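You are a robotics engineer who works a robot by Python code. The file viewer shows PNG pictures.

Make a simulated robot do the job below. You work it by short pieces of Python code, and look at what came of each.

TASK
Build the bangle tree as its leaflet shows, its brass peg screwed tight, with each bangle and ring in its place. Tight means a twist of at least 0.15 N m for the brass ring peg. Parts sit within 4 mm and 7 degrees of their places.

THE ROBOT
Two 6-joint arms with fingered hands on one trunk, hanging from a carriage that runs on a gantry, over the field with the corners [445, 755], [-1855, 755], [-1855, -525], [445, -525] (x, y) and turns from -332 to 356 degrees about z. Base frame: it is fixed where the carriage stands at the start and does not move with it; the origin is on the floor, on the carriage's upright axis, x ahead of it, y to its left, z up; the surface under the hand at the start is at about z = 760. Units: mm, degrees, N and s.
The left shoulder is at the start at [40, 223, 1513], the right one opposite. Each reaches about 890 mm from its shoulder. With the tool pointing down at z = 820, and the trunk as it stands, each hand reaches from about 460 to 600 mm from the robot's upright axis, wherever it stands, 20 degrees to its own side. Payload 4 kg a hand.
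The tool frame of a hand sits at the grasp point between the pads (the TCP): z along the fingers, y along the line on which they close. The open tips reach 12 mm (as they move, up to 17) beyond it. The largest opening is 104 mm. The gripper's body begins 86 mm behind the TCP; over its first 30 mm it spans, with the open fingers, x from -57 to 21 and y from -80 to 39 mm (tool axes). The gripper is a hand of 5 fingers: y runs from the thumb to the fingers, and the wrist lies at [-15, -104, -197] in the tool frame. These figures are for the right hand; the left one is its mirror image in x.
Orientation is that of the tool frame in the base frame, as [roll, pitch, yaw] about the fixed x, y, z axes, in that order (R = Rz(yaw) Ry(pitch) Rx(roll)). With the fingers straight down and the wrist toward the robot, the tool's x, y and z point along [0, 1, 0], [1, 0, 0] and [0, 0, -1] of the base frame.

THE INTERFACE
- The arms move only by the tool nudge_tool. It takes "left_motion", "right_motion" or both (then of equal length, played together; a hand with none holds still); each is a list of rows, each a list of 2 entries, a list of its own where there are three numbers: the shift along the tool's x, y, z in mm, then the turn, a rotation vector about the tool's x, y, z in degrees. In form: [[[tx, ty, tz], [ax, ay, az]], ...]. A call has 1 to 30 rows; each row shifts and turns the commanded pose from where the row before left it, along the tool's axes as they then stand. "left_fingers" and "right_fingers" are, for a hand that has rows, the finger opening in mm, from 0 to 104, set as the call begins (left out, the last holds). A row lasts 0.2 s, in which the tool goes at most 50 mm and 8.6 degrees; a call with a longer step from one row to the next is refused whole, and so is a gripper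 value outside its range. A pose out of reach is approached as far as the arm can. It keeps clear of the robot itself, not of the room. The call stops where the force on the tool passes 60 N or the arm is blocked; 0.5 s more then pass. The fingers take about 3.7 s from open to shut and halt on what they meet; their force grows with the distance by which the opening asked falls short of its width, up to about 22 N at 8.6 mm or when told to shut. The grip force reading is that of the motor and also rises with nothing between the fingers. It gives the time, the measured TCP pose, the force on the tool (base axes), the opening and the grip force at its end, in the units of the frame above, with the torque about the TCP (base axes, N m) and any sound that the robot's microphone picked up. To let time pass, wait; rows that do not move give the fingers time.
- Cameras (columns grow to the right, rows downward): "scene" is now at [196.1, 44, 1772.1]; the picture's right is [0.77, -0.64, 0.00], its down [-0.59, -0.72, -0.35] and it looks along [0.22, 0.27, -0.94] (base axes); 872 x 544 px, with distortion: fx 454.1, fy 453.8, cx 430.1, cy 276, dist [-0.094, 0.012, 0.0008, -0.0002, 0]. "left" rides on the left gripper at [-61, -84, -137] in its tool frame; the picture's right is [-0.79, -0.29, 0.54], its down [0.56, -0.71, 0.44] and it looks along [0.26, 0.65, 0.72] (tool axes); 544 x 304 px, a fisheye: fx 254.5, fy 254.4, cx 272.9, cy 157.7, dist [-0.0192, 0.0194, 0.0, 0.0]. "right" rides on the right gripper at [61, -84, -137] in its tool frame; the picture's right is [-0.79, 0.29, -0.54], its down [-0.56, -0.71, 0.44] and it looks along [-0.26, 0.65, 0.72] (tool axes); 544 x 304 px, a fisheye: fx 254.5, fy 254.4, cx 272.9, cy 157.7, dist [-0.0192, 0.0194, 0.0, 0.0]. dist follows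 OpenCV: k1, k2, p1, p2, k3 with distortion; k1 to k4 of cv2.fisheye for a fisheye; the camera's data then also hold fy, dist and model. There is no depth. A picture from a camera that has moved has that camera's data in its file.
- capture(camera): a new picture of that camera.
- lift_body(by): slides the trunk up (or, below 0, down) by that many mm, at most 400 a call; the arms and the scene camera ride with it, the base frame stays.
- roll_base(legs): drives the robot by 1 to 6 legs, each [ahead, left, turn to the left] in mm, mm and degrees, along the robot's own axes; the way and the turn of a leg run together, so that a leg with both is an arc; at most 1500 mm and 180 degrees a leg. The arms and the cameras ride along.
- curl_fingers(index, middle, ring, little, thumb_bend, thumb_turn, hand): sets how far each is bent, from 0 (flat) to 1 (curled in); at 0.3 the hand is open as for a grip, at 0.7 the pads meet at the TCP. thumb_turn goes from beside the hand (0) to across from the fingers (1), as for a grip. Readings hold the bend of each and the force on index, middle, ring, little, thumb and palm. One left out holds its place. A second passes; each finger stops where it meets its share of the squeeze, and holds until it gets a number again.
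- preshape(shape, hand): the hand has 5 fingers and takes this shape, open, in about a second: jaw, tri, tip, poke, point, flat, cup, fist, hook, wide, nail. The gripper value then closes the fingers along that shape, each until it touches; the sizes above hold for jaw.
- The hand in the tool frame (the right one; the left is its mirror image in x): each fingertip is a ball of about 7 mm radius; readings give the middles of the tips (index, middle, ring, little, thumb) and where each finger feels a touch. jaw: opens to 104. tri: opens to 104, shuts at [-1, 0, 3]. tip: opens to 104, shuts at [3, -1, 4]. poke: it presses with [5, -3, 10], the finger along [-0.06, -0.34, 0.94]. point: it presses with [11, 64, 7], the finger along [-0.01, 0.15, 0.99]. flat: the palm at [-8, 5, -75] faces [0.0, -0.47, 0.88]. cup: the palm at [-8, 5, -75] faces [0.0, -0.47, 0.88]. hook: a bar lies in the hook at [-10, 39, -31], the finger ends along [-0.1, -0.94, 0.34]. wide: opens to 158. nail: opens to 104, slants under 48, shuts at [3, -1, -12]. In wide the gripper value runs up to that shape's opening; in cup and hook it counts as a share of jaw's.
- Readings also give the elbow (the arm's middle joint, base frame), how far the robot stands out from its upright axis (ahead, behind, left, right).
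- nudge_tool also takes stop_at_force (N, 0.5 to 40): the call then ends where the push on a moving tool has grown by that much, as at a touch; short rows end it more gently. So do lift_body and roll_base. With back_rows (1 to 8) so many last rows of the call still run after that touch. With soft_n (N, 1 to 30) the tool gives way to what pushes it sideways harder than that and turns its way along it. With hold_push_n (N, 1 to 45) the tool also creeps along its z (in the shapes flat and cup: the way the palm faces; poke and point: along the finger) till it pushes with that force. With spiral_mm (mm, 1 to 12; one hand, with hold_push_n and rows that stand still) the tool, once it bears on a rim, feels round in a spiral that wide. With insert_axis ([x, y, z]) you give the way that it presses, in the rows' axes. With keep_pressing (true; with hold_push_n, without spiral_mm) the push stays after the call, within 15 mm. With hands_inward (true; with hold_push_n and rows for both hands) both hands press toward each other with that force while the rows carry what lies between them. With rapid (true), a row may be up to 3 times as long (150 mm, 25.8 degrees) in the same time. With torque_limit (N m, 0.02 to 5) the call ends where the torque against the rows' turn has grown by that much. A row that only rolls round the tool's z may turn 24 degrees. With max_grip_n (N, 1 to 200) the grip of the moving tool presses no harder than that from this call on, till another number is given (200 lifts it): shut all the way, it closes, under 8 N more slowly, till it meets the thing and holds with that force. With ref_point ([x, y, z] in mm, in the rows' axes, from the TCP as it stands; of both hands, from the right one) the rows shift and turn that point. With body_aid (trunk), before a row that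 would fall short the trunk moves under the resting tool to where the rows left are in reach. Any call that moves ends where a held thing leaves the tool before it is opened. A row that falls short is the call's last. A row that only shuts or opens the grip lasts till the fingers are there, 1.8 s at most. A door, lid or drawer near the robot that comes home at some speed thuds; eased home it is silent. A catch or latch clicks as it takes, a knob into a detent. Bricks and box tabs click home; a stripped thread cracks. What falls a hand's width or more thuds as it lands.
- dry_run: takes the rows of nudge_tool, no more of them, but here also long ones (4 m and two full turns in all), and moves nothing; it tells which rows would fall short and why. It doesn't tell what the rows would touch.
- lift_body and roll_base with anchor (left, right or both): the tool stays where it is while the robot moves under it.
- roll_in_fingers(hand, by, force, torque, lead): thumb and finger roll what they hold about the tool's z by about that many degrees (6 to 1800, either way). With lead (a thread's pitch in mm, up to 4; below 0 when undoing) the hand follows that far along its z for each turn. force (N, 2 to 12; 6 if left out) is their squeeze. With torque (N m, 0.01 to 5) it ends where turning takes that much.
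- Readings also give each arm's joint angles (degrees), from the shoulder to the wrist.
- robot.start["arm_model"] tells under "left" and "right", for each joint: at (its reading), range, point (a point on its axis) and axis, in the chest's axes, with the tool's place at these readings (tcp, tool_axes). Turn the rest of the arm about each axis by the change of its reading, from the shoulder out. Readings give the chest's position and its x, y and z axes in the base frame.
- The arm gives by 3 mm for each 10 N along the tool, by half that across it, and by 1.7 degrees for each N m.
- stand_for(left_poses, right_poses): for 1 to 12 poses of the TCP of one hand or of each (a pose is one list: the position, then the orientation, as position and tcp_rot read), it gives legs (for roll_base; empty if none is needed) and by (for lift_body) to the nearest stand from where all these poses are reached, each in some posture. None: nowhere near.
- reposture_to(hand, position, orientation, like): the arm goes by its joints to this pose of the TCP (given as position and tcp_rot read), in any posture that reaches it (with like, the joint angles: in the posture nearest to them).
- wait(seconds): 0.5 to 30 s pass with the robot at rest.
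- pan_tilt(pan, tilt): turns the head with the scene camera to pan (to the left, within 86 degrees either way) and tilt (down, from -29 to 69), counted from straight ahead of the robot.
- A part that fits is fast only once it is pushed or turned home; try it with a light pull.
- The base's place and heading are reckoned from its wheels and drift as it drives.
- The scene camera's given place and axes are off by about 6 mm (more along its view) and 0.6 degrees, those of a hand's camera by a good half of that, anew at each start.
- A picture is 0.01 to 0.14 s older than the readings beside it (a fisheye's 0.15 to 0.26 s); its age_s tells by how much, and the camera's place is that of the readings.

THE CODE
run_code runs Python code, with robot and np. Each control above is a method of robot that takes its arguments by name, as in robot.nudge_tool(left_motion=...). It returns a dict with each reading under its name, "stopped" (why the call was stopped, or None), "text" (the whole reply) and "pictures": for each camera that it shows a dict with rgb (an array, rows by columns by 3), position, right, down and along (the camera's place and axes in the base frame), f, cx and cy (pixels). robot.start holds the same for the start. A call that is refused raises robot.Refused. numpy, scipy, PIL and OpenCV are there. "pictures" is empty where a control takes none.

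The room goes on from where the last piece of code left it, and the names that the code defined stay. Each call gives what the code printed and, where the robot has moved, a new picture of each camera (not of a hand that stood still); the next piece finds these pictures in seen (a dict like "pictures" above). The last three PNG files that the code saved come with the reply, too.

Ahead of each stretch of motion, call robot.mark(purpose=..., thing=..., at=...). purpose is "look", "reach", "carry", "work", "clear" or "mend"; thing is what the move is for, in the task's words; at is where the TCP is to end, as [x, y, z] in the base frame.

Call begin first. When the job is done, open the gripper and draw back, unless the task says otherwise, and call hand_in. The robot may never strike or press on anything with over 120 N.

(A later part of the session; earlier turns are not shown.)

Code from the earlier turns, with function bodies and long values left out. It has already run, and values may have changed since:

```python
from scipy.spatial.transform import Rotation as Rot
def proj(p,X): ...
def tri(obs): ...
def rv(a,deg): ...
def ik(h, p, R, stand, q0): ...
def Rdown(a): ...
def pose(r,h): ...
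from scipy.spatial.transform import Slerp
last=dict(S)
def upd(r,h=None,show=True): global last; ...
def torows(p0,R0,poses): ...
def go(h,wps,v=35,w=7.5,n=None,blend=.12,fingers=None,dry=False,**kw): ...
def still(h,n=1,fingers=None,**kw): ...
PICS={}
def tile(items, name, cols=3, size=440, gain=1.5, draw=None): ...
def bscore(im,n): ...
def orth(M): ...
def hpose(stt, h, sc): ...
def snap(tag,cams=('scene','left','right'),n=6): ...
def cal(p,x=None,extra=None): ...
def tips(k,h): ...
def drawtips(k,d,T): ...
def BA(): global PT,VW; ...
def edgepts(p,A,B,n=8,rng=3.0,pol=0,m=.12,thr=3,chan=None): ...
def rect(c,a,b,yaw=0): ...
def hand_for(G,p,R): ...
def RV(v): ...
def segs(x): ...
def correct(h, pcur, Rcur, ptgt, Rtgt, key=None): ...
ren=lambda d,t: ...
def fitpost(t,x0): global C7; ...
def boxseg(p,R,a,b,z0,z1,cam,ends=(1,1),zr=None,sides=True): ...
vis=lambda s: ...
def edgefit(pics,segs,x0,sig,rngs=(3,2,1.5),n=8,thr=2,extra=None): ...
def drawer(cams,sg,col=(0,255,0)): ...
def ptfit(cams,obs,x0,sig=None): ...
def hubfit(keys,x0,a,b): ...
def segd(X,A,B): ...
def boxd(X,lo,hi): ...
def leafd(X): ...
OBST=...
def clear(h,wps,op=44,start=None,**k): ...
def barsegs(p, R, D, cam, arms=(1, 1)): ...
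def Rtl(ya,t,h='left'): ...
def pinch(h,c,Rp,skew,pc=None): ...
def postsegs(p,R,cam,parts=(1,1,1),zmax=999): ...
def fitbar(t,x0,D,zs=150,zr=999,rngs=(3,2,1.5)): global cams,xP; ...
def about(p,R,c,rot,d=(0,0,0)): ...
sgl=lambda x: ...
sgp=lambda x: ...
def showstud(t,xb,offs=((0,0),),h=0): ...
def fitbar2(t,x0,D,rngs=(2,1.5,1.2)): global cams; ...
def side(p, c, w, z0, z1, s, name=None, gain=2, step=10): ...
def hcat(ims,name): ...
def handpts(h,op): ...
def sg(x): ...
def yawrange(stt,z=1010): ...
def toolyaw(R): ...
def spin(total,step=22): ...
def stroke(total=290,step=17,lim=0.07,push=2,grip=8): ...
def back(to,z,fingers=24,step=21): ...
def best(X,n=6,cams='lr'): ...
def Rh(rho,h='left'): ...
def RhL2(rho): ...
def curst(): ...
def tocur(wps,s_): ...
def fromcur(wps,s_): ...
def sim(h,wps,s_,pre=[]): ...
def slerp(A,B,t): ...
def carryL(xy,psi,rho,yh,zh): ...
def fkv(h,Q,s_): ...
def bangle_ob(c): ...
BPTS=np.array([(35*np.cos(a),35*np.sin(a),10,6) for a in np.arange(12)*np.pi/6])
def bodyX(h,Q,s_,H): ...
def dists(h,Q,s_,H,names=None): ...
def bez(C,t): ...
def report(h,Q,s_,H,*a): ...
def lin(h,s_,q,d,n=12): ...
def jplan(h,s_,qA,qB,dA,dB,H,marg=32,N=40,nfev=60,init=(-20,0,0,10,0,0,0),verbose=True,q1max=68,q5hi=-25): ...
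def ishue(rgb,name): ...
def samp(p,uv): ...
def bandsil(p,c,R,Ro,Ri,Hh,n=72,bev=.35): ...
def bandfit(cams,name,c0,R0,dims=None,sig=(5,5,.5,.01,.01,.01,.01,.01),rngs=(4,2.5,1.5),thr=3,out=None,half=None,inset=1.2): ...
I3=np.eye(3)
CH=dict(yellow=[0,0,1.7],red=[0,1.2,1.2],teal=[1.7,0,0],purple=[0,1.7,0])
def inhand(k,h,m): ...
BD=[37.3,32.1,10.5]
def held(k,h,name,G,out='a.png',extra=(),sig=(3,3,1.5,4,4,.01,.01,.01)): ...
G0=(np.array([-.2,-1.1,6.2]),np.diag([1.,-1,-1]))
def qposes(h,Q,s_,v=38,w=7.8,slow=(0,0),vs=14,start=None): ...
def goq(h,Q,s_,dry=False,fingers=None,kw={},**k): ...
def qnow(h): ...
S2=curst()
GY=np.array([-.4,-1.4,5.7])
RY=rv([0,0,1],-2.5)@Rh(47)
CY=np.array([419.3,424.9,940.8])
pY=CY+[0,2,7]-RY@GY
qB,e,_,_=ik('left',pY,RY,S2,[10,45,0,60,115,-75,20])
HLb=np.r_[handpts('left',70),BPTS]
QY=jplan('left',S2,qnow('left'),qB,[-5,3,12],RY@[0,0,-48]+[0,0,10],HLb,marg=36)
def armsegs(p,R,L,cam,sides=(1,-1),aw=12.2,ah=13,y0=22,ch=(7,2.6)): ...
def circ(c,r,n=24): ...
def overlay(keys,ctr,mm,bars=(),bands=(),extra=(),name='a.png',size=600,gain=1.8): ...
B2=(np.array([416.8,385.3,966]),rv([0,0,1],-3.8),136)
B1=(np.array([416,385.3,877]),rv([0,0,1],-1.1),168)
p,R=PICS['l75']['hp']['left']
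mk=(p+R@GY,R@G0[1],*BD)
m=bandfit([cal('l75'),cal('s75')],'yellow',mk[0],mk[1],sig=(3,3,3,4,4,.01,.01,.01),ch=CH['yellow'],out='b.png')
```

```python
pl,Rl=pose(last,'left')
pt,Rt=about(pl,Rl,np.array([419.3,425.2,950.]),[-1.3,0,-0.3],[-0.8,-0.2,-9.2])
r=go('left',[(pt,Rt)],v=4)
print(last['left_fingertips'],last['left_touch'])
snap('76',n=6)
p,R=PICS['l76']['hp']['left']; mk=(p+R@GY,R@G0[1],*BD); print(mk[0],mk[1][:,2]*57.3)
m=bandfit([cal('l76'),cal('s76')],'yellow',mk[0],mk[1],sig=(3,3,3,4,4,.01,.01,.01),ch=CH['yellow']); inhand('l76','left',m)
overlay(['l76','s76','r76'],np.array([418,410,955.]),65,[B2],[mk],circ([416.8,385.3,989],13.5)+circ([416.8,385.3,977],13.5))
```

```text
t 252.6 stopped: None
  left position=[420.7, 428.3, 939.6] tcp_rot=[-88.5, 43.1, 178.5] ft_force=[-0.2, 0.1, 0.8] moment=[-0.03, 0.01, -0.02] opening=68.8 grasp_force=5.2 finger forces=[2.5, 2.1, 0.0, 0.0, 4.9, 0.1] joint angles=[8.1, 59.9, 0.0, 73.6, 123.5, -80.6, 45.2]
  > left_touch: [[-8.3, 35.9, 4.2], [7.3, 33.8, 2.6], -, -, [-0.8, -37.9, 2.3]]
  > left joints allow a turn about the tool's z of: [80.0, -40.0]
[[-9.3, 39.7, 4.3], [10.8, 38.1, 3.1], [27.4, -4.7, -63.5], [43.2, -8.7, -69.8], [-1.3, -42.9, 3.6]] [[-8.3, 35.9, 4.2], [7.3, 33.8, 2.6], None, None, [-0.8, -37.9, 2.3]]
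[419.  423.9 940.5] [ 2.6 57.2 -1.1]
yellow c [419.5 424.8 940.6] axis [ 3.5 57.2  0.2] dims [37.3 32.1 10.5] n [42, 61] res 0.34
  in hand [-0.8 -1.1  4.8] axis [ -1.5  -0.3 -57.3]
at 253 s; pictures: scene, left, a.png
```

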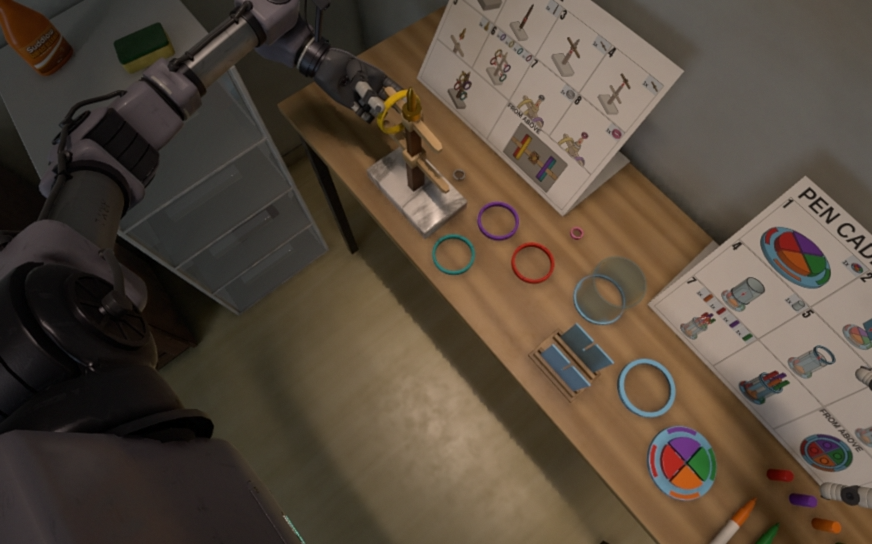

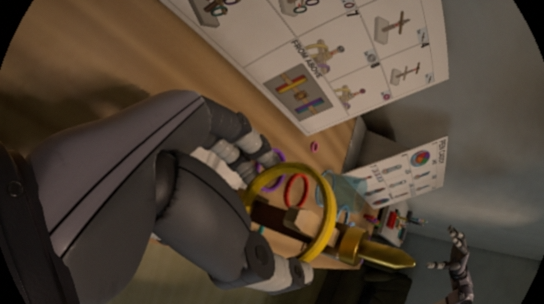

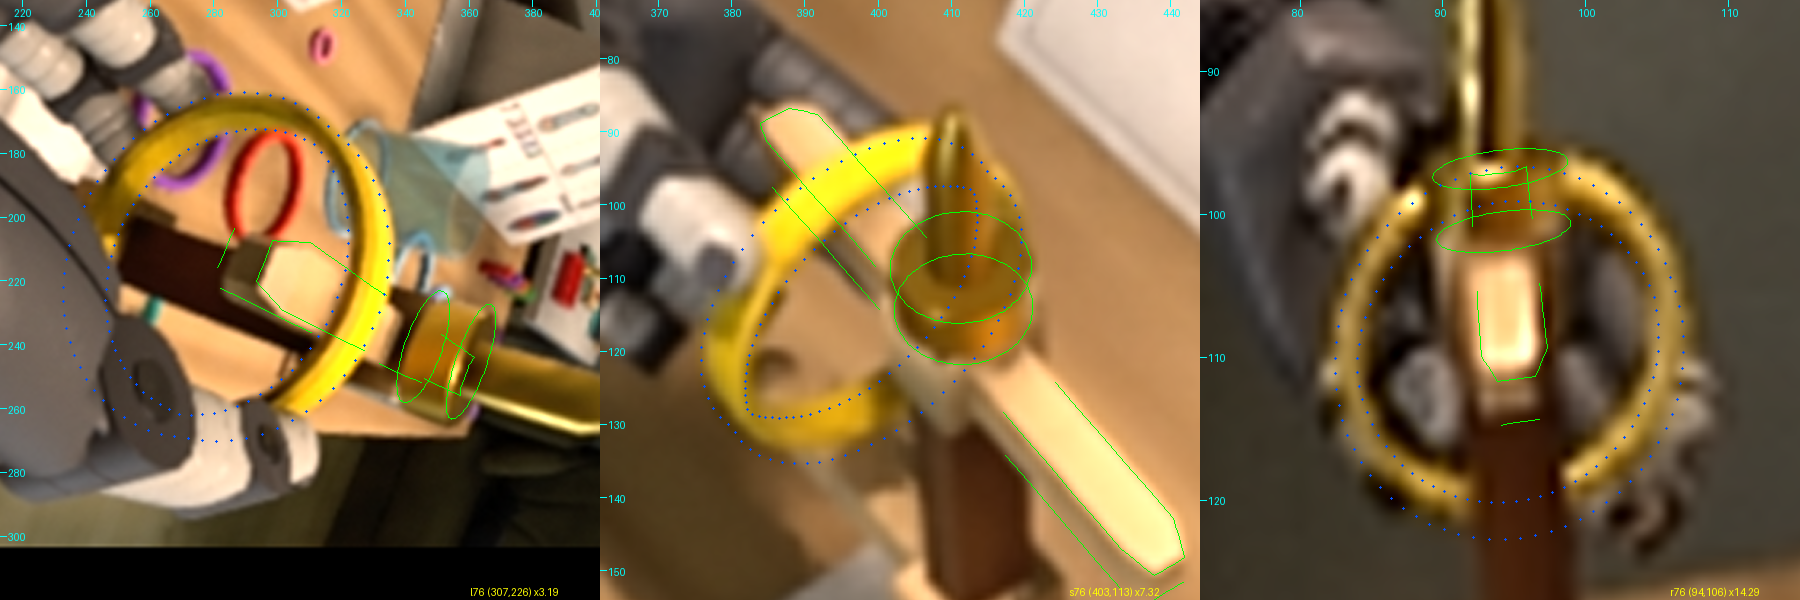

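```python
robot.mark(purpose='clear',thing='yellow bangle',at=[422,485,942])
r=still('left',2,fingers=86)
print(last['left_fingertips'],last['left_touch'])
snap('77',n=6)
m=bandfit([cal('l77'),cal('s77')],'yellow',mk[0],mk[1],sig=(3,3,3,4,4,.01,.01,.01),ch=CH['yellow']); inhand('l77','left',m)
overlay(['l77','s77','r77'],np.array([418,410,955.]),65,[B2],[m],circ([416.8,385.3,989],13.5)+circ([416.8,385.3,977],13.5))
mr=bandfit([cal('s77')],'red',[482,146,765],I3,sig=(5,5,.01,.01,.01,1,1,1),ch=CH['red'])
mr=bandfit([cal('l70')],'red',[482,146,765],I3,sig=(5,5,.01,.01,.01,1,1,1),ch=CH['red'])
mr=bandfit([cal('l71')],'red',[482,146,765],I3,sig=(5,5,.01,.01,.01,.01,.01,.01),ch=CH['red'])
mr=bandfit([cal('s71')],'yellow',[380,154,765],I3,sig=(5,5,.01,.01,.01,1,1,1),ch=CH['yellow'])
print(tri([(cal('s77'),(600,299)),(cal('r77'),(184,241))]), tri([(cal('s77'),(617,282)),(cal('r77'),(183,209))]))
tile([('s77',608,290,45),('r77',184,225,40)],'b.png',2,600,2)
```

```text
t 254.2 stopped: None
  left position=[420.6, 428.3, 939.4] tcp_rot=[-88.5, 43.1, 178.6] ft_force=[-0.8, 1.0, 0.3] moment=[0.0, -0.02, -0.04] opening=86.4 grasp_force=0.1 finger forces=[0.1, 0.1, 0.0, 0.0, 0.0, 0.1] joint angles=[8.1, 59.9, 0.0, 73.6, 123.5, -80.5, 45.2]
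  > left_mean force: [0.1, 0.12, 0.13]
  > right_mean force: [0.05, -0.08, 0.09]
  > left joints allow a turn about the tool's z of: [80.0, -40.0]
[[-9.8, 50.0, 4.1], [10.0, 50.0, 3.7], [26.8, -8.1, -55.9], [42.3, -10.1, -61.9], [0.6, -50.8, 2.1]] [[-8.3, 35.9, 4.2], [7.3, 33.8, 2.6], None, None, [-0.8, -37.9, 2.3]]
yellow c [418.  425.7 940.1] axis [ 1.4 57.3  1.1] dims [37.3 32.1 10.5] n [40, 74] res 0.37
  in hand [ 0.7 -2.1  3.9] axis [ -0.8  -2.3 -57.2]
red c [482.7 146.2 765. ] axis [-0.  -0.  57.3] dims [37.4 31.5  7.5] n [140] res 0.1
red c [484.3 147.  765. ] axis [-0.  -0.  57.3] dims [37.4 31.7  8. ] n [104] res 0.11
red c [483.8 146.4 765. ] axis [-0.   0.  57.3] dims [37.3 32.1 10.5] n [73] res 0.32
yellow c [380.2 153.9 765. ] axis [-0.  -0.  57.3] dims [37.6 35.  10.1] n [90] res 0.18
(array([525.1,  23.7, 766.4]), [1.4, 1.4]) (array([526.1,  26.9, 851.6]), [1.2, 1.2])
at 254 s; pictures: scene, left, a.png, b.png
```

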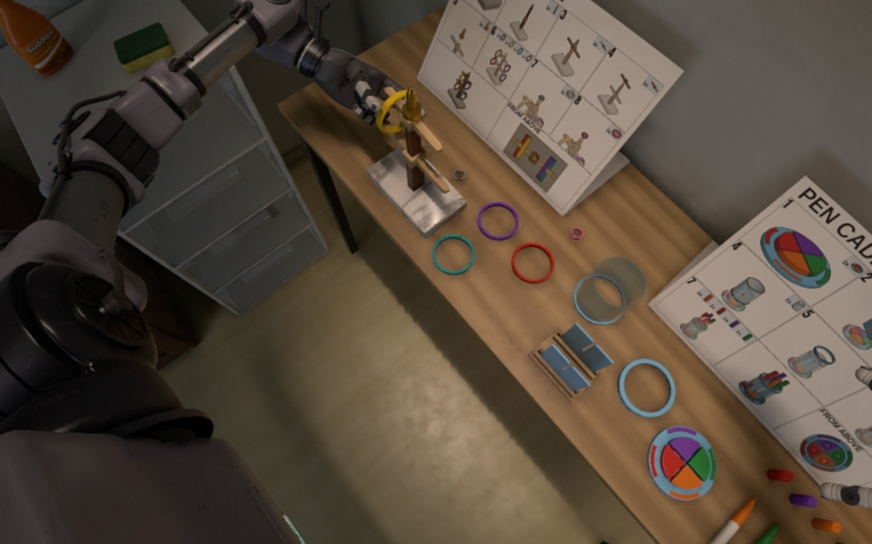

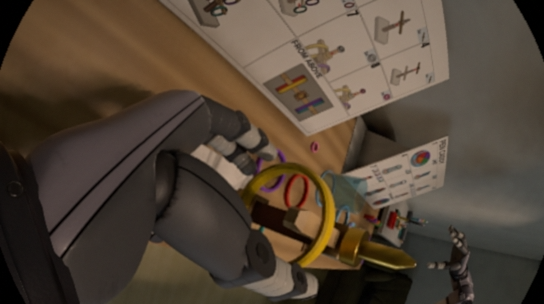

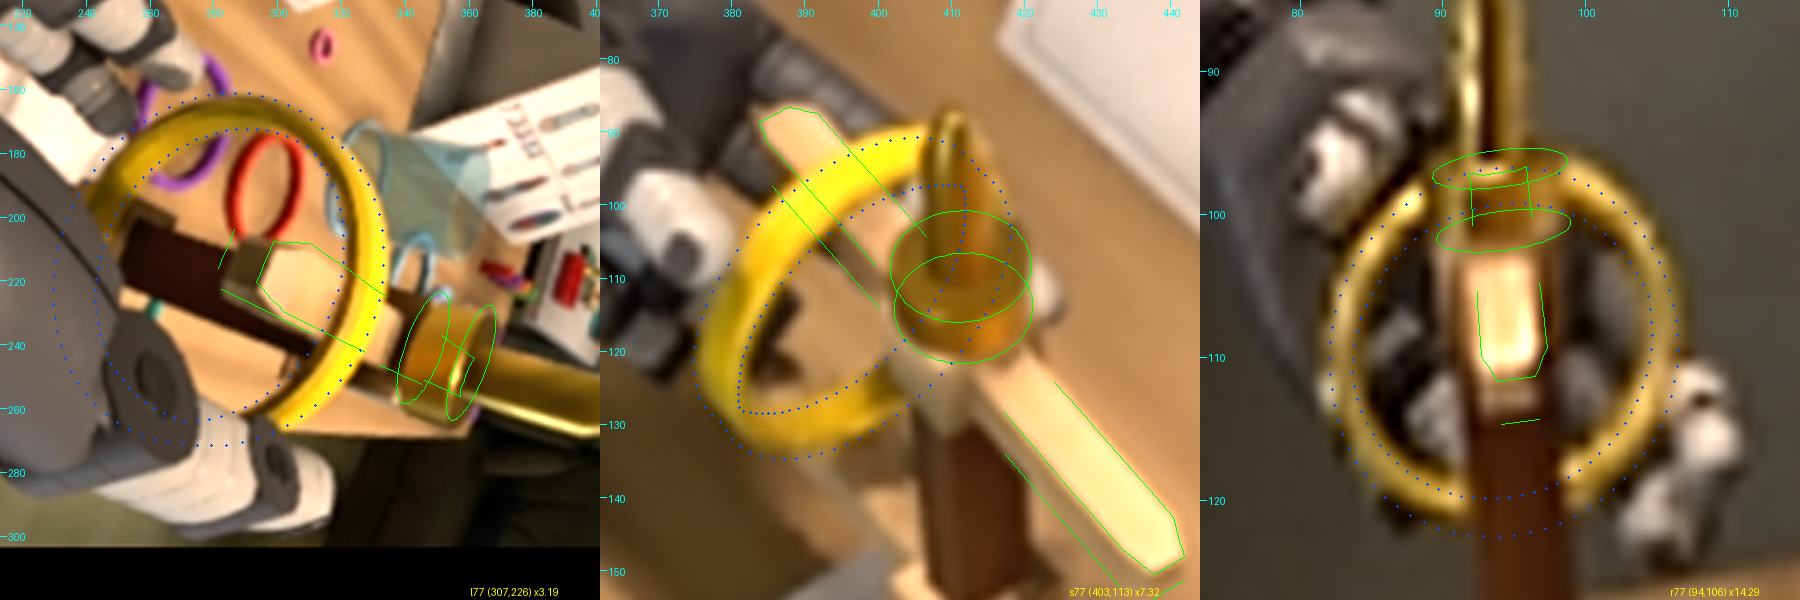

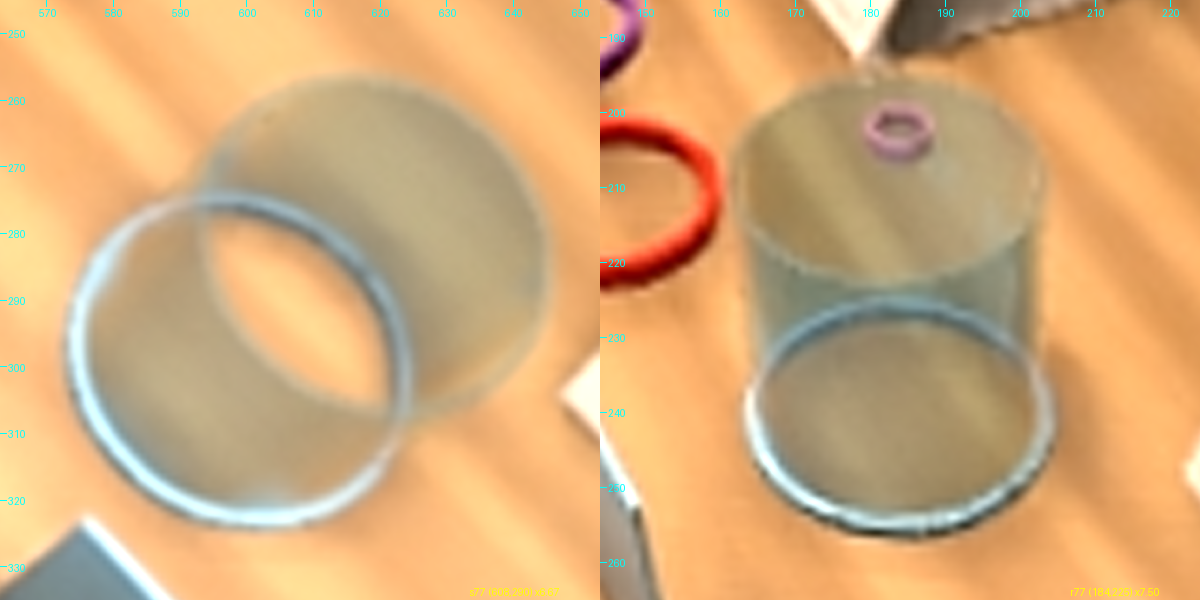

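```python
OBST['yel']=bangle_ob([418.5,425.3,940.5])
OBST['caddy']=lambda X:np.minimum(boxd(X,[350,-70,760],[430,35,870]),np.hypot(np.maximum(np.hypot(X[:,0]-525.5,X[:,1]-25)-47,0),np.maximum(X[:,2]-856,0)))
OBST['bar2']=lambda X:boxd((X-B2[0])@B2[1],[-6.1,-68,-6.5],[6.1,68,6.5])
OBST['bar1']=lambda X:boxd((X-B1[0])@B1[1],[-6.1,-84,-6.5],[6.1,84,6.5])
OBST['hubs']=lambda X:np.minimum(boxd(X-B1[0],[-15,-12,-11],[15,12,11]),boxd(X-B2[0],[-13.5,-13.5,-11],[13.5,13.5,23]))
HO=handpts('left',90)
qP,e,_,_=ik('left',[483.2,146.4,779],Rdown(-37),S2,[10,-5,0,90,15,-78,-40]); print(qP,e)
Q=jplan('left',S2,qnow('left'),qP,[1,42,3],[-2,2,22],HO,marg=38)
goq('left',Q,S2,dry=True,slow=(25,25),vs=20)
```

```text
[ 11.5  -7.9   0.  100.   13.9 -81.5 -35.9] 1.856620796379746e-13
  4619 len 712.0 qmin [  -9.   -8.    0.   58.   14. -107.  -36.] qmax [ 18.  68.   0. 133. 123. -80.  45.]
    {'post': (28, 0, 5), 'table': (7, 171, 0), 'caddy': (19, 171, 2), 'bar1': (8, 0, 16), 'bar2': (20, 0, 18), 'peg': (37, 0, 18), 'yel': (3, 0, 18), 'hubs': (23, 0, 5)}
    [[421, 428, 939], [414, 490, 940], [359, 511, 917], [291, 476, 880], [249, 412, 851], [259, 329, 839], [317, 249, 840], [402, 191, 838], [471, 154, 817], [483, 146, 779]]
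29 every row is in reach
left fingertips at the last pose, as now bent (base frame): [[515.0, 110.0, 774.0], [527.0, 126.0, 775.0], [491.0, 173.0, 834.0], [498.0, 188.0, 840.0], [440.0, 179.0, 775.0]]
at 254 s; pictures: scene
```

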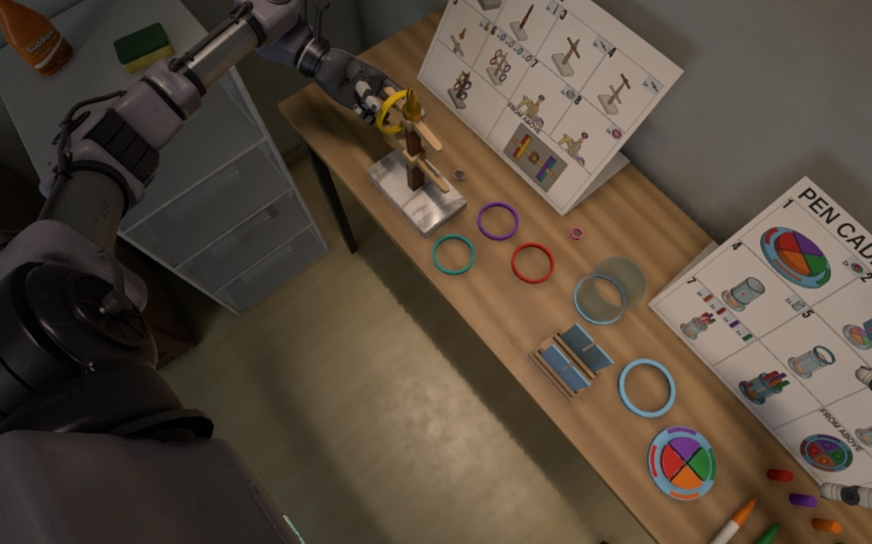

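```python
def showmodel(keys,tag,h,s_,H,name):
    X,rr,_,_=bodyX(h,np.array(PICS[keys[0]]['state'][h+'_joint angles']),s_,H); X=X[0]
    def dr(k,d,T):
        c=cal(k)
        for x,r_ in zip(X,rr):
            v=x-c['position']; v/=np.linalg.norm(v); a=np.cross(v,[0,0,1.]); a/=np.linalg.norm(a); b=np.cross(v,a); t=np.linspace(0,6.284,25)[:,None]
            d.line([tuple(u) for u in T(proj(c,x+r_*(a*np.cos(t)+b*np.sin(t))))],fill=(0,255,0))
    w=X[len(H)-1]; tile([(k,*proj(cal(k),w-[0,0,40])[0],int(200*cal(k)['f']/np.linalg.norm(cal(k)['position']-w))) for k in keys],name,len(keys),800,2,dr)
showmodel(['s72','r72'],'72','left',S2,handpts('left',86),'a.png')
report('left',Q[35:160],S2,HO)
```

```text
len 569.0 qmin [  -9.   -8.    0.   68.   14. -107.  -35.] qmax [ 12.  68.   0. 133. 108. -86.  33.]
    {'post': (45, 53, 17), 'table': (31, 124, 0), 'caddy': (21, 124, 2), 'bar1': (32, 1, 0), 'bar2': (36, 110, 27), 'peg': (41, 48, 27), 'yel': (35, 32, 4), 'hubs': (43, 55, 17)}
    [[370, 511, 922], [323, 497, 898], [278, 464, 872], [251, 420, 853], [249, 365, 842], [270, 306, 839], [313, 253, 840], [370, 210, 841], [428, 177, 834], [471, 154, 817]]
at 254 s; pictures: a.png
```

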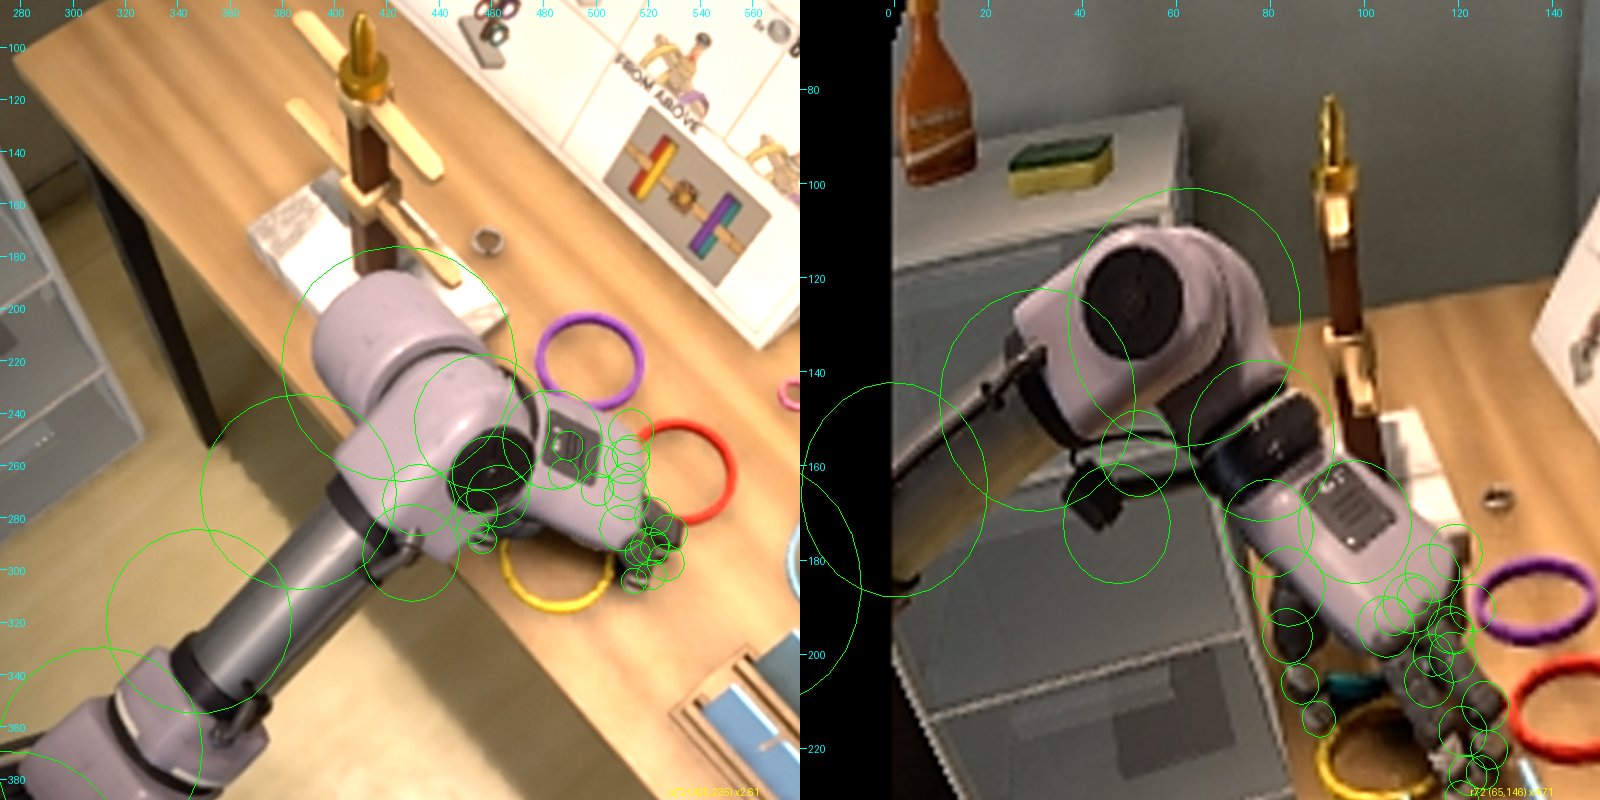

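```python
def bodyX(h,Q,s_,H):
    p,R,pts=fkv(h,Q,s_); X=np.einsum('nij,kj->nki',R,H[:,:3])+p[:,None]
    a=pts[:,4]-pts[:,3]; a/=np.linalg.norm(a,axis=1)[:,None]; w=pts[:,3]+a*((pts[:,5]-pts[:,3])*a).sum(1)[:,None]
    F=np.stack([pts[:,3]*(1-t)+w*t for t in (0,.25,.45,.62,.8,1)],1)
    return np.concatenate([X,F],1),np.r_[H[:,3],[65,55,42,40,48,54]],p,R
Q=jplan('left',S2,qnow('left'),qP,[1,42,3],[-2,2,22],HO,marg=38)
report('left',Q[35:160],S2,HO)
n=len(qposes('left',Q,S2,slow=(25,25),vs=20)); print(n)
d,_,_=dists('left',Q[35:160],S2,HO)
if n<=30 and min(v.min() for v in d.values())>18:
    robot.mark(purpose='reach',thing='red bangle',at=[483,146,772])
    r=goq('left',Q,S2,slow=(25,25),vs=20)
    snap('78',n=6)
    m=bandfit([cal('l78')],'red',[483,146,765],I3,sig=(5,5,.01,.01,.01,1,1,1),ch=CH['red'],out='b.png'); inhand('l78','left',m)
    my=bandfit([cal('s78'),cal('l77')],'yellow',mk[0],mk[1],sig=(3,3,3,4,4,.01,.01,.01),ch=CH['yellow'])
    overlay(['s77','s78'],np.array([418,410,955.]),65,[B2],[my])
```

```text
4619 len 712.0 qmin [  -9.   -8.    0.   58.   14. -107.  -36.] qmax [ 18.  68.   0. 133. 123. -80.  45.]
    {'post': (28, 0, 5), 'table': (7, 171, 0), 'caddy': (19, 171, 2), 'bar1': (8, 0, 16), 'bar2': (20, 0, 18), 'peg': (37, 0, 18), 'yel': (3, 0, 18), 'hubs': (23, 0, 5)}
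    [[421, 428, 939], [414, 490, 940], [359, 511, 917], [291, 476, 880], [249, 412, 851], [259, 329, 839], [317, 249, 840], [402, 191, 838], [471, 154, 817], [483, 146, 779]]
  len 569.0 qmin [  -9.   -8.    0.   68.   14. -107.  -35.] qmax [ 12.  68.   0. 133. 108. -86.  33.]
    {'post': (43, 48, 33), 'table': (31, 124, 0), 'caddy': (21, 124, 2), 'bar1': (32, 1, 0), 'bar2': (36, 110, 27), 'peg': (41, 48, 27), 'yel': (35, 32, 4), 'hubs': (42, 47, 33)}
    [[370, 511, 922], [323, 497, 898], [278, 464, 872], [251, 420, 853], [249, 365, 842], [270, 306, 839], [313, 253, 840], [370, 210, 841], [428, 177, 833], [471, 154, 817]]
29
t 260.4 stopped: None
  left position=[481.9, 147.8, 777.5] tcp_rot=[180.0, -0.2, 52.6] ft_force=[-0.2, 0.0, -0.5] moment=[0.03, -0.01, 0.04] opening=86.4 grasp_force=0.0 finger forces=[0.0, 0.0, 0.1, 0.1, 0.1, 0.0] joint angles=[11.3, -7.5, 0.0, 100.1, 14.4, -81.4, -36.3]
  > left joints allow a turn about the tool's z of: [80.0, -10.0]
red c [481.2 146.2 765. ] axis [-0.  -0.  57.3] dims [37.3 31.9 10. ] n [79] res 0.1
  in hand [-2.9  0.7 12.6] axis [  0.2   0.  -57.3]
yellow c [420.  425.2 941.5] axis [ 0.9 57.3  1.1] dims [37.3 32.1 10.5] n [73, 18] res 0.19
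at 260 s; pictures: scene, left, b.png, a.png
```

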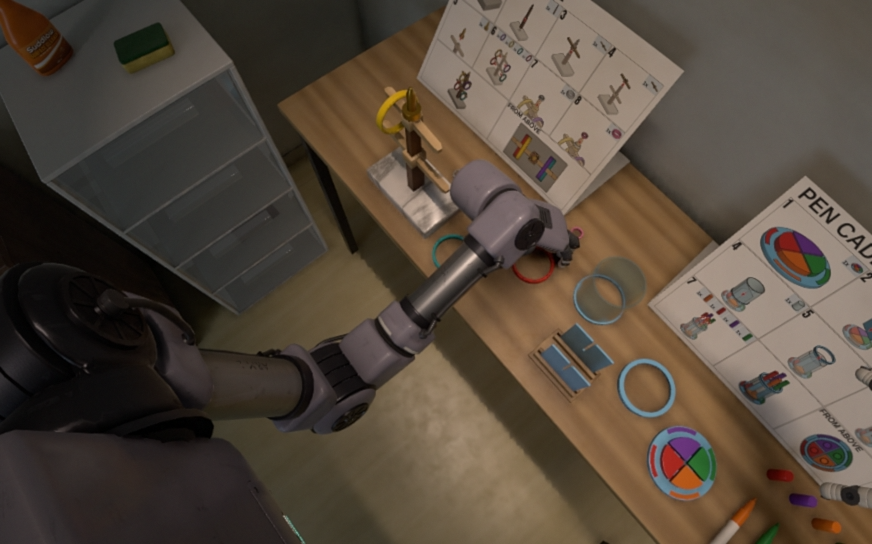

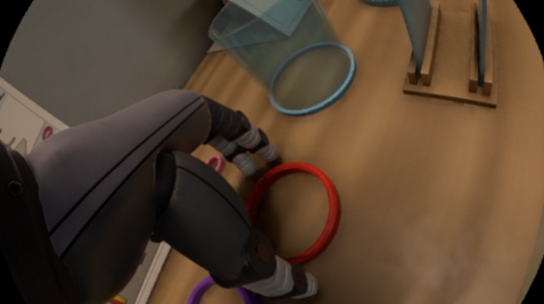

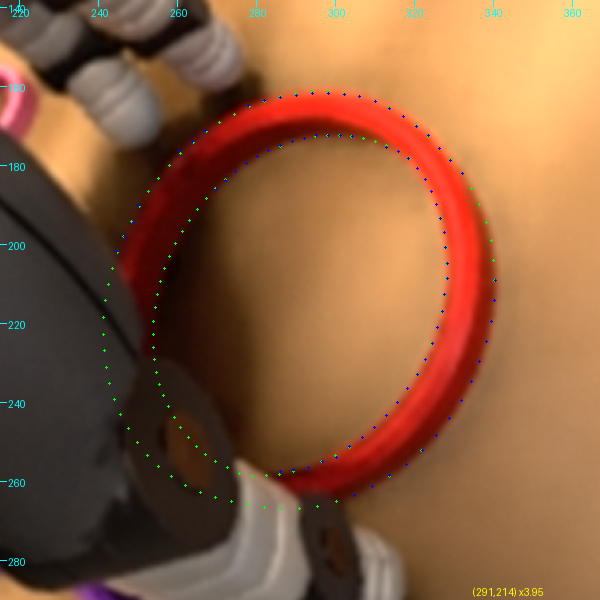

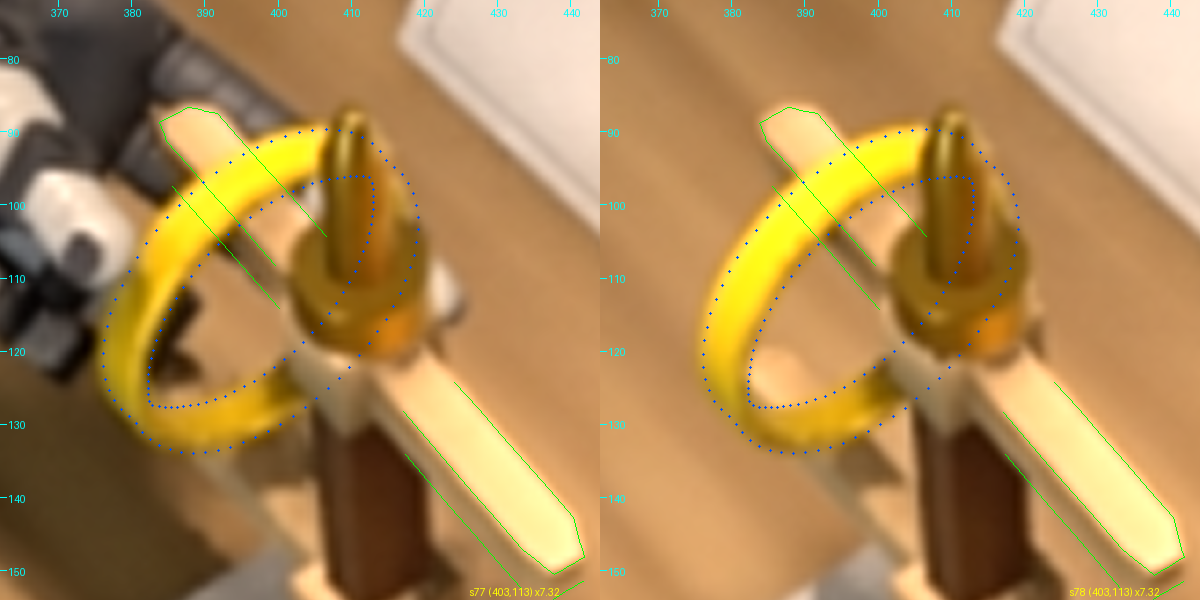

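```python
def takebangle(h,off,dz):
    rows=[[[off[0]*.6,off[1]*.6,(dz-2)*.55],[0,0,0]],[[off[0]*.4,off[1]*.4,(dz-2)*.45],[0,0,0]]]+[[[0,0,1.4],[0,0,0]]]*3
    r=upd(robot.nudge_tool(**{h+'_motion':rows},stop_at_force=1.8),h); print(last[h+'_fingertips'],last[h+'_touch'])
    r=still(h,2,fingers=0,max_grip_n=5,hold_push_n=2.5); print(last[h+'_fingertips'],last[h+'_touch'])
takebangle('left',(-2.4,1.4),6.0)
snap('79',('left',),n=6)
m=bandfit([cal('l79')],'red',[482,146,765],I3,sig=(5,5,.01,.01,.01,1,1,1),ch=CH['red']); G=inhand('l79','left',m)
if 62<last['left_opening']<76:
    robot.mark(purpose='carry',thing='red bangle',at=[417,441,851])
    pl,Rl=pose(last,'left'); r=go('left',[(pl+[0,0,24],None)],v=10); print(last['left_fingertips'],last['left_touch'])
    snap('80',n=6); BD=[37.3,32,10.2]
    m,G=held('l79','left','red',G0); m,G=held('l80','left','red',G0)
```

```text
t 262.1 stopped: stopped in row 5 (left hand): the force on the tool changed by as much as was asked; the commanded pose now lies on the row's line, as far along as the tool got
  left position=[481.8, 145.3, 771.8] tcp_rot=[179.8, -0.4, 52.6] ft_force=[-1.0, -0.1, 1.6] moment=[-0.06, -0.16, -0.01] opening=86.5 grasp_force=0.0 finger forces=[0.0, 2.2, 0.0, 0.0, 0.1, 0.0] joint angles=[10.8, -8.0, 0.0, 99.5, 14.1, -80.2, -36.7]
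  > left_touch: [-, [8.7, 51.2, 11.8], -, -, -]
  > left joints allow a turn about the tool's z of: [80.0, -10.0]
  > stopped in row 5 (left hand): the force on the tool changed by as much as was asked; the commanded pose now lies on the row's line, as far along as the tool got
[[-9.8, 50.0, 4.1], [10.4, 49.9, 3.9], [26.0, -6.5, -54.5], [42.3, -10.1, -61.9], [0.6, -50.8, 2.1]] [None, [8.7, 51.2, 11.8], None, None, None]
t 264.2 stopped: None
  left position=[480.9, 145.8, 771.6] tcp_rot=[179.7, -0.4, 52.6] ft_force=[0.8, -1.0, 1.7] moment=[-0.06, -0.1, -0.02] opening=68.2 grasp_force=5.2 finger forces=[2.5, 4.3, 0.0, 0.0, 4.3, 0.1] joint angles=[10.7, -8.1, 0.0, 99.6, 14.0, -80.2, -36.8]
  > left_mean force: [0.65, -0.51, 2.11]
  > left_touch: [[-8.1, 33.1, 4.5], [8.5, 36.2, 8.3], -, -, [1.7, -38.4, 2.7]]
  > right_mean force: [0.02, -0.3, 0.15]
  > left joints allow a turn about the tool's z of: [80.0, -10.0]
[[-9.4, 38.6, 5.0], [10.7, 38.6, 4.0], [25.5, -7.0, -60.9], [42.0, -10.1, -66.2], [-0.4, -45.6, 3.3]] [[-8.1, 33.1, 4.5], [8.5, 36.2, 8.3], None, None, [1.7, -38.4, 2.7]]
red c [481.3 148.7 765. ] axis [-0.  -0.  57.3] dims [37.4 31.9 10. ] n [68] res 0.09
  in hand [ 2.7 -1.7  6.5] axis [  0.3   0.3 -57.3]
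t 265.3 stopped: None
  left position=[481.6, 145.4, 794.3] tcp_rot=[179.9, -0.4, 52.6] ft_force=[-0.4, -1.0, -1.0] moment=[0.02, -0.01, 0.0] opening=66.7 grasp_force=5.1 finger forces=[2.4, 2.5, 0.1, 0.0, 4.9, 0.0] joint angles=[11.7, -8.4, 0.0, 102.5, 13.4, -84.1, -35.7]
  > left_touch: [[-8.3, 33.1, 4.5], [8.5, 33.1, 3.7], -, -, [1.5, -39.1, 2.9]]
  > left joints allow a turn about the tool's z of: [70.0, 0.0]
[[-9.4, 38.6, 5.0], [10.7, 38.6, 4.0], [27.4, -4.6, -64.1], [42.9, -8.4, -69.8], [-0.6, -44.7, 2.6]] [[-8.3, 33.1, 4.5], [8.5, 33.1, 3.7], None, None, [1.5, -39.1, 2.9]]
red c [480.7 148.9 766.1] axis [ 0.2 -0.6 57.3] dims [37.3 32.  10.2] n [68] res 0.1
  in hand [ 2.4 -2.3  5.4] axis [ -0.1   0.8 -57.3]
red c [481.6 149.1 786.7] axis [-0.2  0.8 57.3] dims [37.3 32.  10.2] n [82] res 0.2
  in hand [ 2.5 -1.6  7.3] axis [  0.8  -0.5 -57.3]
at 265 s; pictures: scene, left, a.png
```

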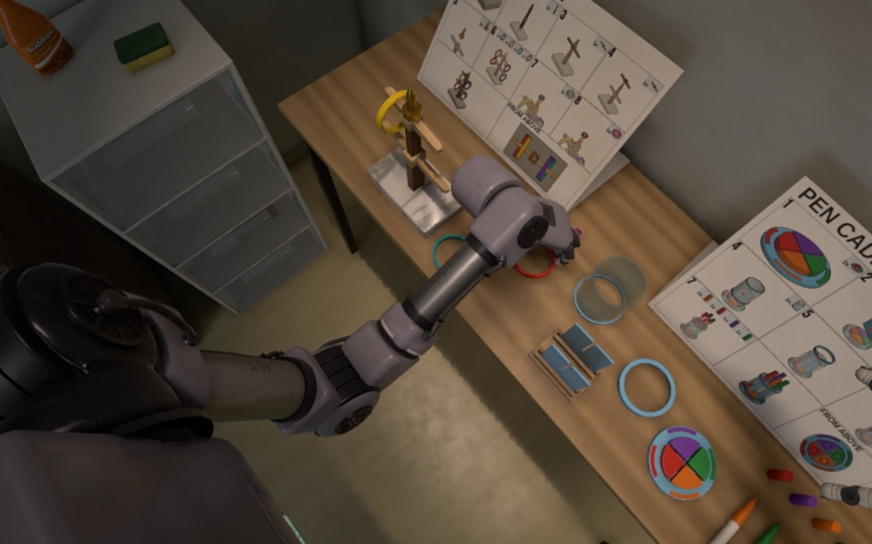

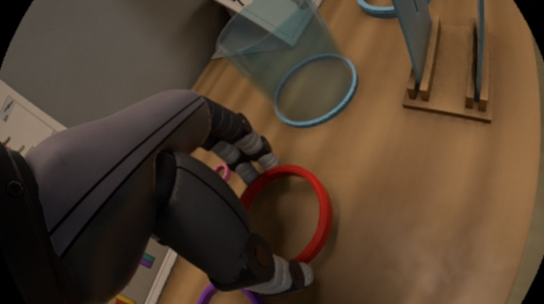

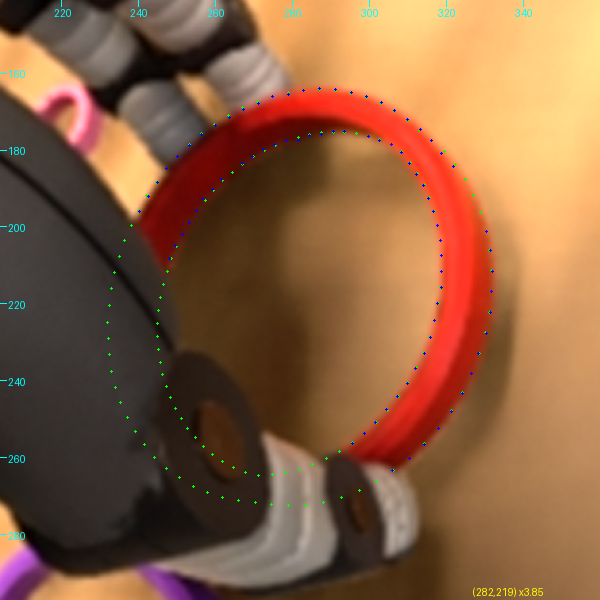

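```python
OBST['cab']=lambda X:boxd(X,[-140,756,0],[290,1250,884])
GR=np.array([2.4,-2,6.5])
RR_=rv([0,0,1],-1)@Rh(40); CR=np.array([416.6,434.7,851.9])
pR=CR+[0,2,6]-RR_@GR
qB,e,_,_=ik('left',pR,RR_,S2,[10,45,0,60,115,-75,20]); print(pR,qB,e)
QR=jplan('left',S2,qnow('left'),qB,[-6,2,10],RR_@[0,0,-48]+[0,0,10],HLb,marg=36)
report('left',QR[30:150],S2,HLb)
goq('left',QR,S2,dry=True,slow=(0,45),vs=17)
```

```text
[419.8 443.1 858.5] [ 14.2  50.2   0.   55.9 116.7 -83.9  27.3] 2.4229208451232305e-13
  3990 len 659.0 qmin [-12.  -9.   0.  30.  13. -99. -36.] qmax [ 33.  61.   0. 132. 117. -84.  27.]
    {'post': (31, 171, 29), 'table': (22, 0, 34), 'base': (17, 171, 15), 'cab': (26, 156, 45), 'caddy': (20, 0, 2), 'bar1': (2, 171, 36), 'bar2': (36, 26, 27), 'peg': (48, 84, 27), 'yel': (6, 171, 35), 'hubs': (34, 171, 35)}
    [[481, 146, 794], [457, 156, 820], [384, 200, 835], [309, 260, 834], [263, 337, 832], [257, 414, 839], [295, 477, 853], [358, 513, 865], [412, 499, 870], [420, 443, 858]]
  len 506.0 qmin [-12.   0.   0.  32.  25. -99. -32.] qmax [ 32.  61.   0. 132. 103. -92.  18.]
    {'post': (39, 53, 17), 'table': (38, 57, 5), 'base': (35, 79, 7), 'cab': (29, 119, 45), 'bar1': (21, 119, 34), 'bar2': (37, 0, 27), 'peg': (48, 54, 27), 'yel': (33, 62, 23), 'hubs': (39, 51, 17)}
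    [[418, 179, 831], [363, 214, 836], [313, 256, 834], [275, 308, 832], [256, 363, 833], [257, 414, 839], [279, 459, 848], [317, 495, 858], [362, 513, 865], [401, 505, 869]]
29 every row is in reach
left fingertips at the last pose, as now bent (base frame): [[453.0, 439.0, 840.0], [442.0, 439.0, 825.0], [398.0, 508.0, 840.0], [386.0, 514.0, 830.0], [385.0, 441.0, 886.0]]
at 265 s; pictures: scene
```

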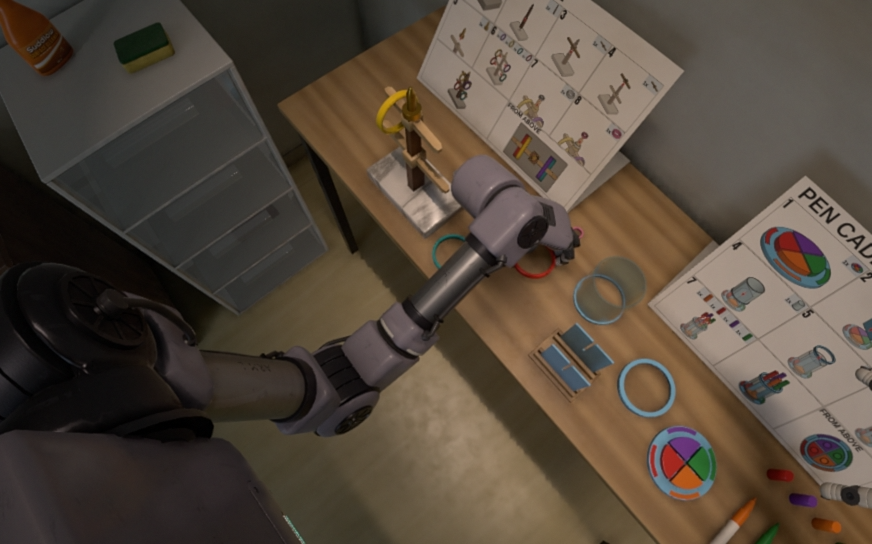

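```python
r=goq('left',QR,S2,slow=(0,45),vs=17)
print(last['left_fingertips'],last['left_touch'])
snap('81',n=6)
p,R=PICS['l81']['hp']['left']; mk=(p+R@GR,R@G0[1],*BD); print(mk[0],mk[1][:,2]*57.3)
m=bandfit([cal('l81'),cal('s81')],'red',mk[0],mk[1],sig=(3,3,3,4,4,.01,.01,.01),ch=CH['red'],out='b.png'); inhand('l81','left',m)
overlay(['l81','s81','r81'],np.array([418,425,875.]),70,[B1,B2],[mk,my])
```

```text
t 271.5 stopped: None
  left position=[417.8, 444.6, 857.7] tcp_rot=[-90.1, 49.4, 179.0] ft_force=[-0.4, 0.2, 0.3] moment=[0.01, 0.05, 0.01] opening=65.5 grasp_force=5.4 finger forces=[2.6, 2.6, 0.1, 0.1, 5.0, 0.1] joint angles=[13.8, 50.4, 0.0, 56.3, 116.6, -83.7, 27.9]
  > left_touch: [[-8.5, 32.8, 3.1], [8.9, 33.3, 3.6], -, -, [0.2, -39.1, 3.4]]
  > left joints allow a turn about the tool's z of: [30.0, -50.0]
[[-9.4, 38.6, 5.0], [10.7, 38.6, 4.0], [27.4, -4.6, -64.1], [42.9, -8.4, -69.8], [0.0, -44.9, 2.6]] [[-8.5, 32.8, 3.1], [8.9, 33.3, 3.6], None, None, [0.2, -39.1, 3.4]]
[415.1 437.9 856.8] [ 0.9 57.3  0.1]
red c [414.9 438.6 857.1] axis [ 1.6 57.3 -0.2] dims [37.3 32.  10.2] n [61, 43] res 0.34
  in hand [ 2.3 -2.4  5.8] axis [ -0.2   0.7 -57.3]
at 272 s; pictures: scene, left, b.png, a.png
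```

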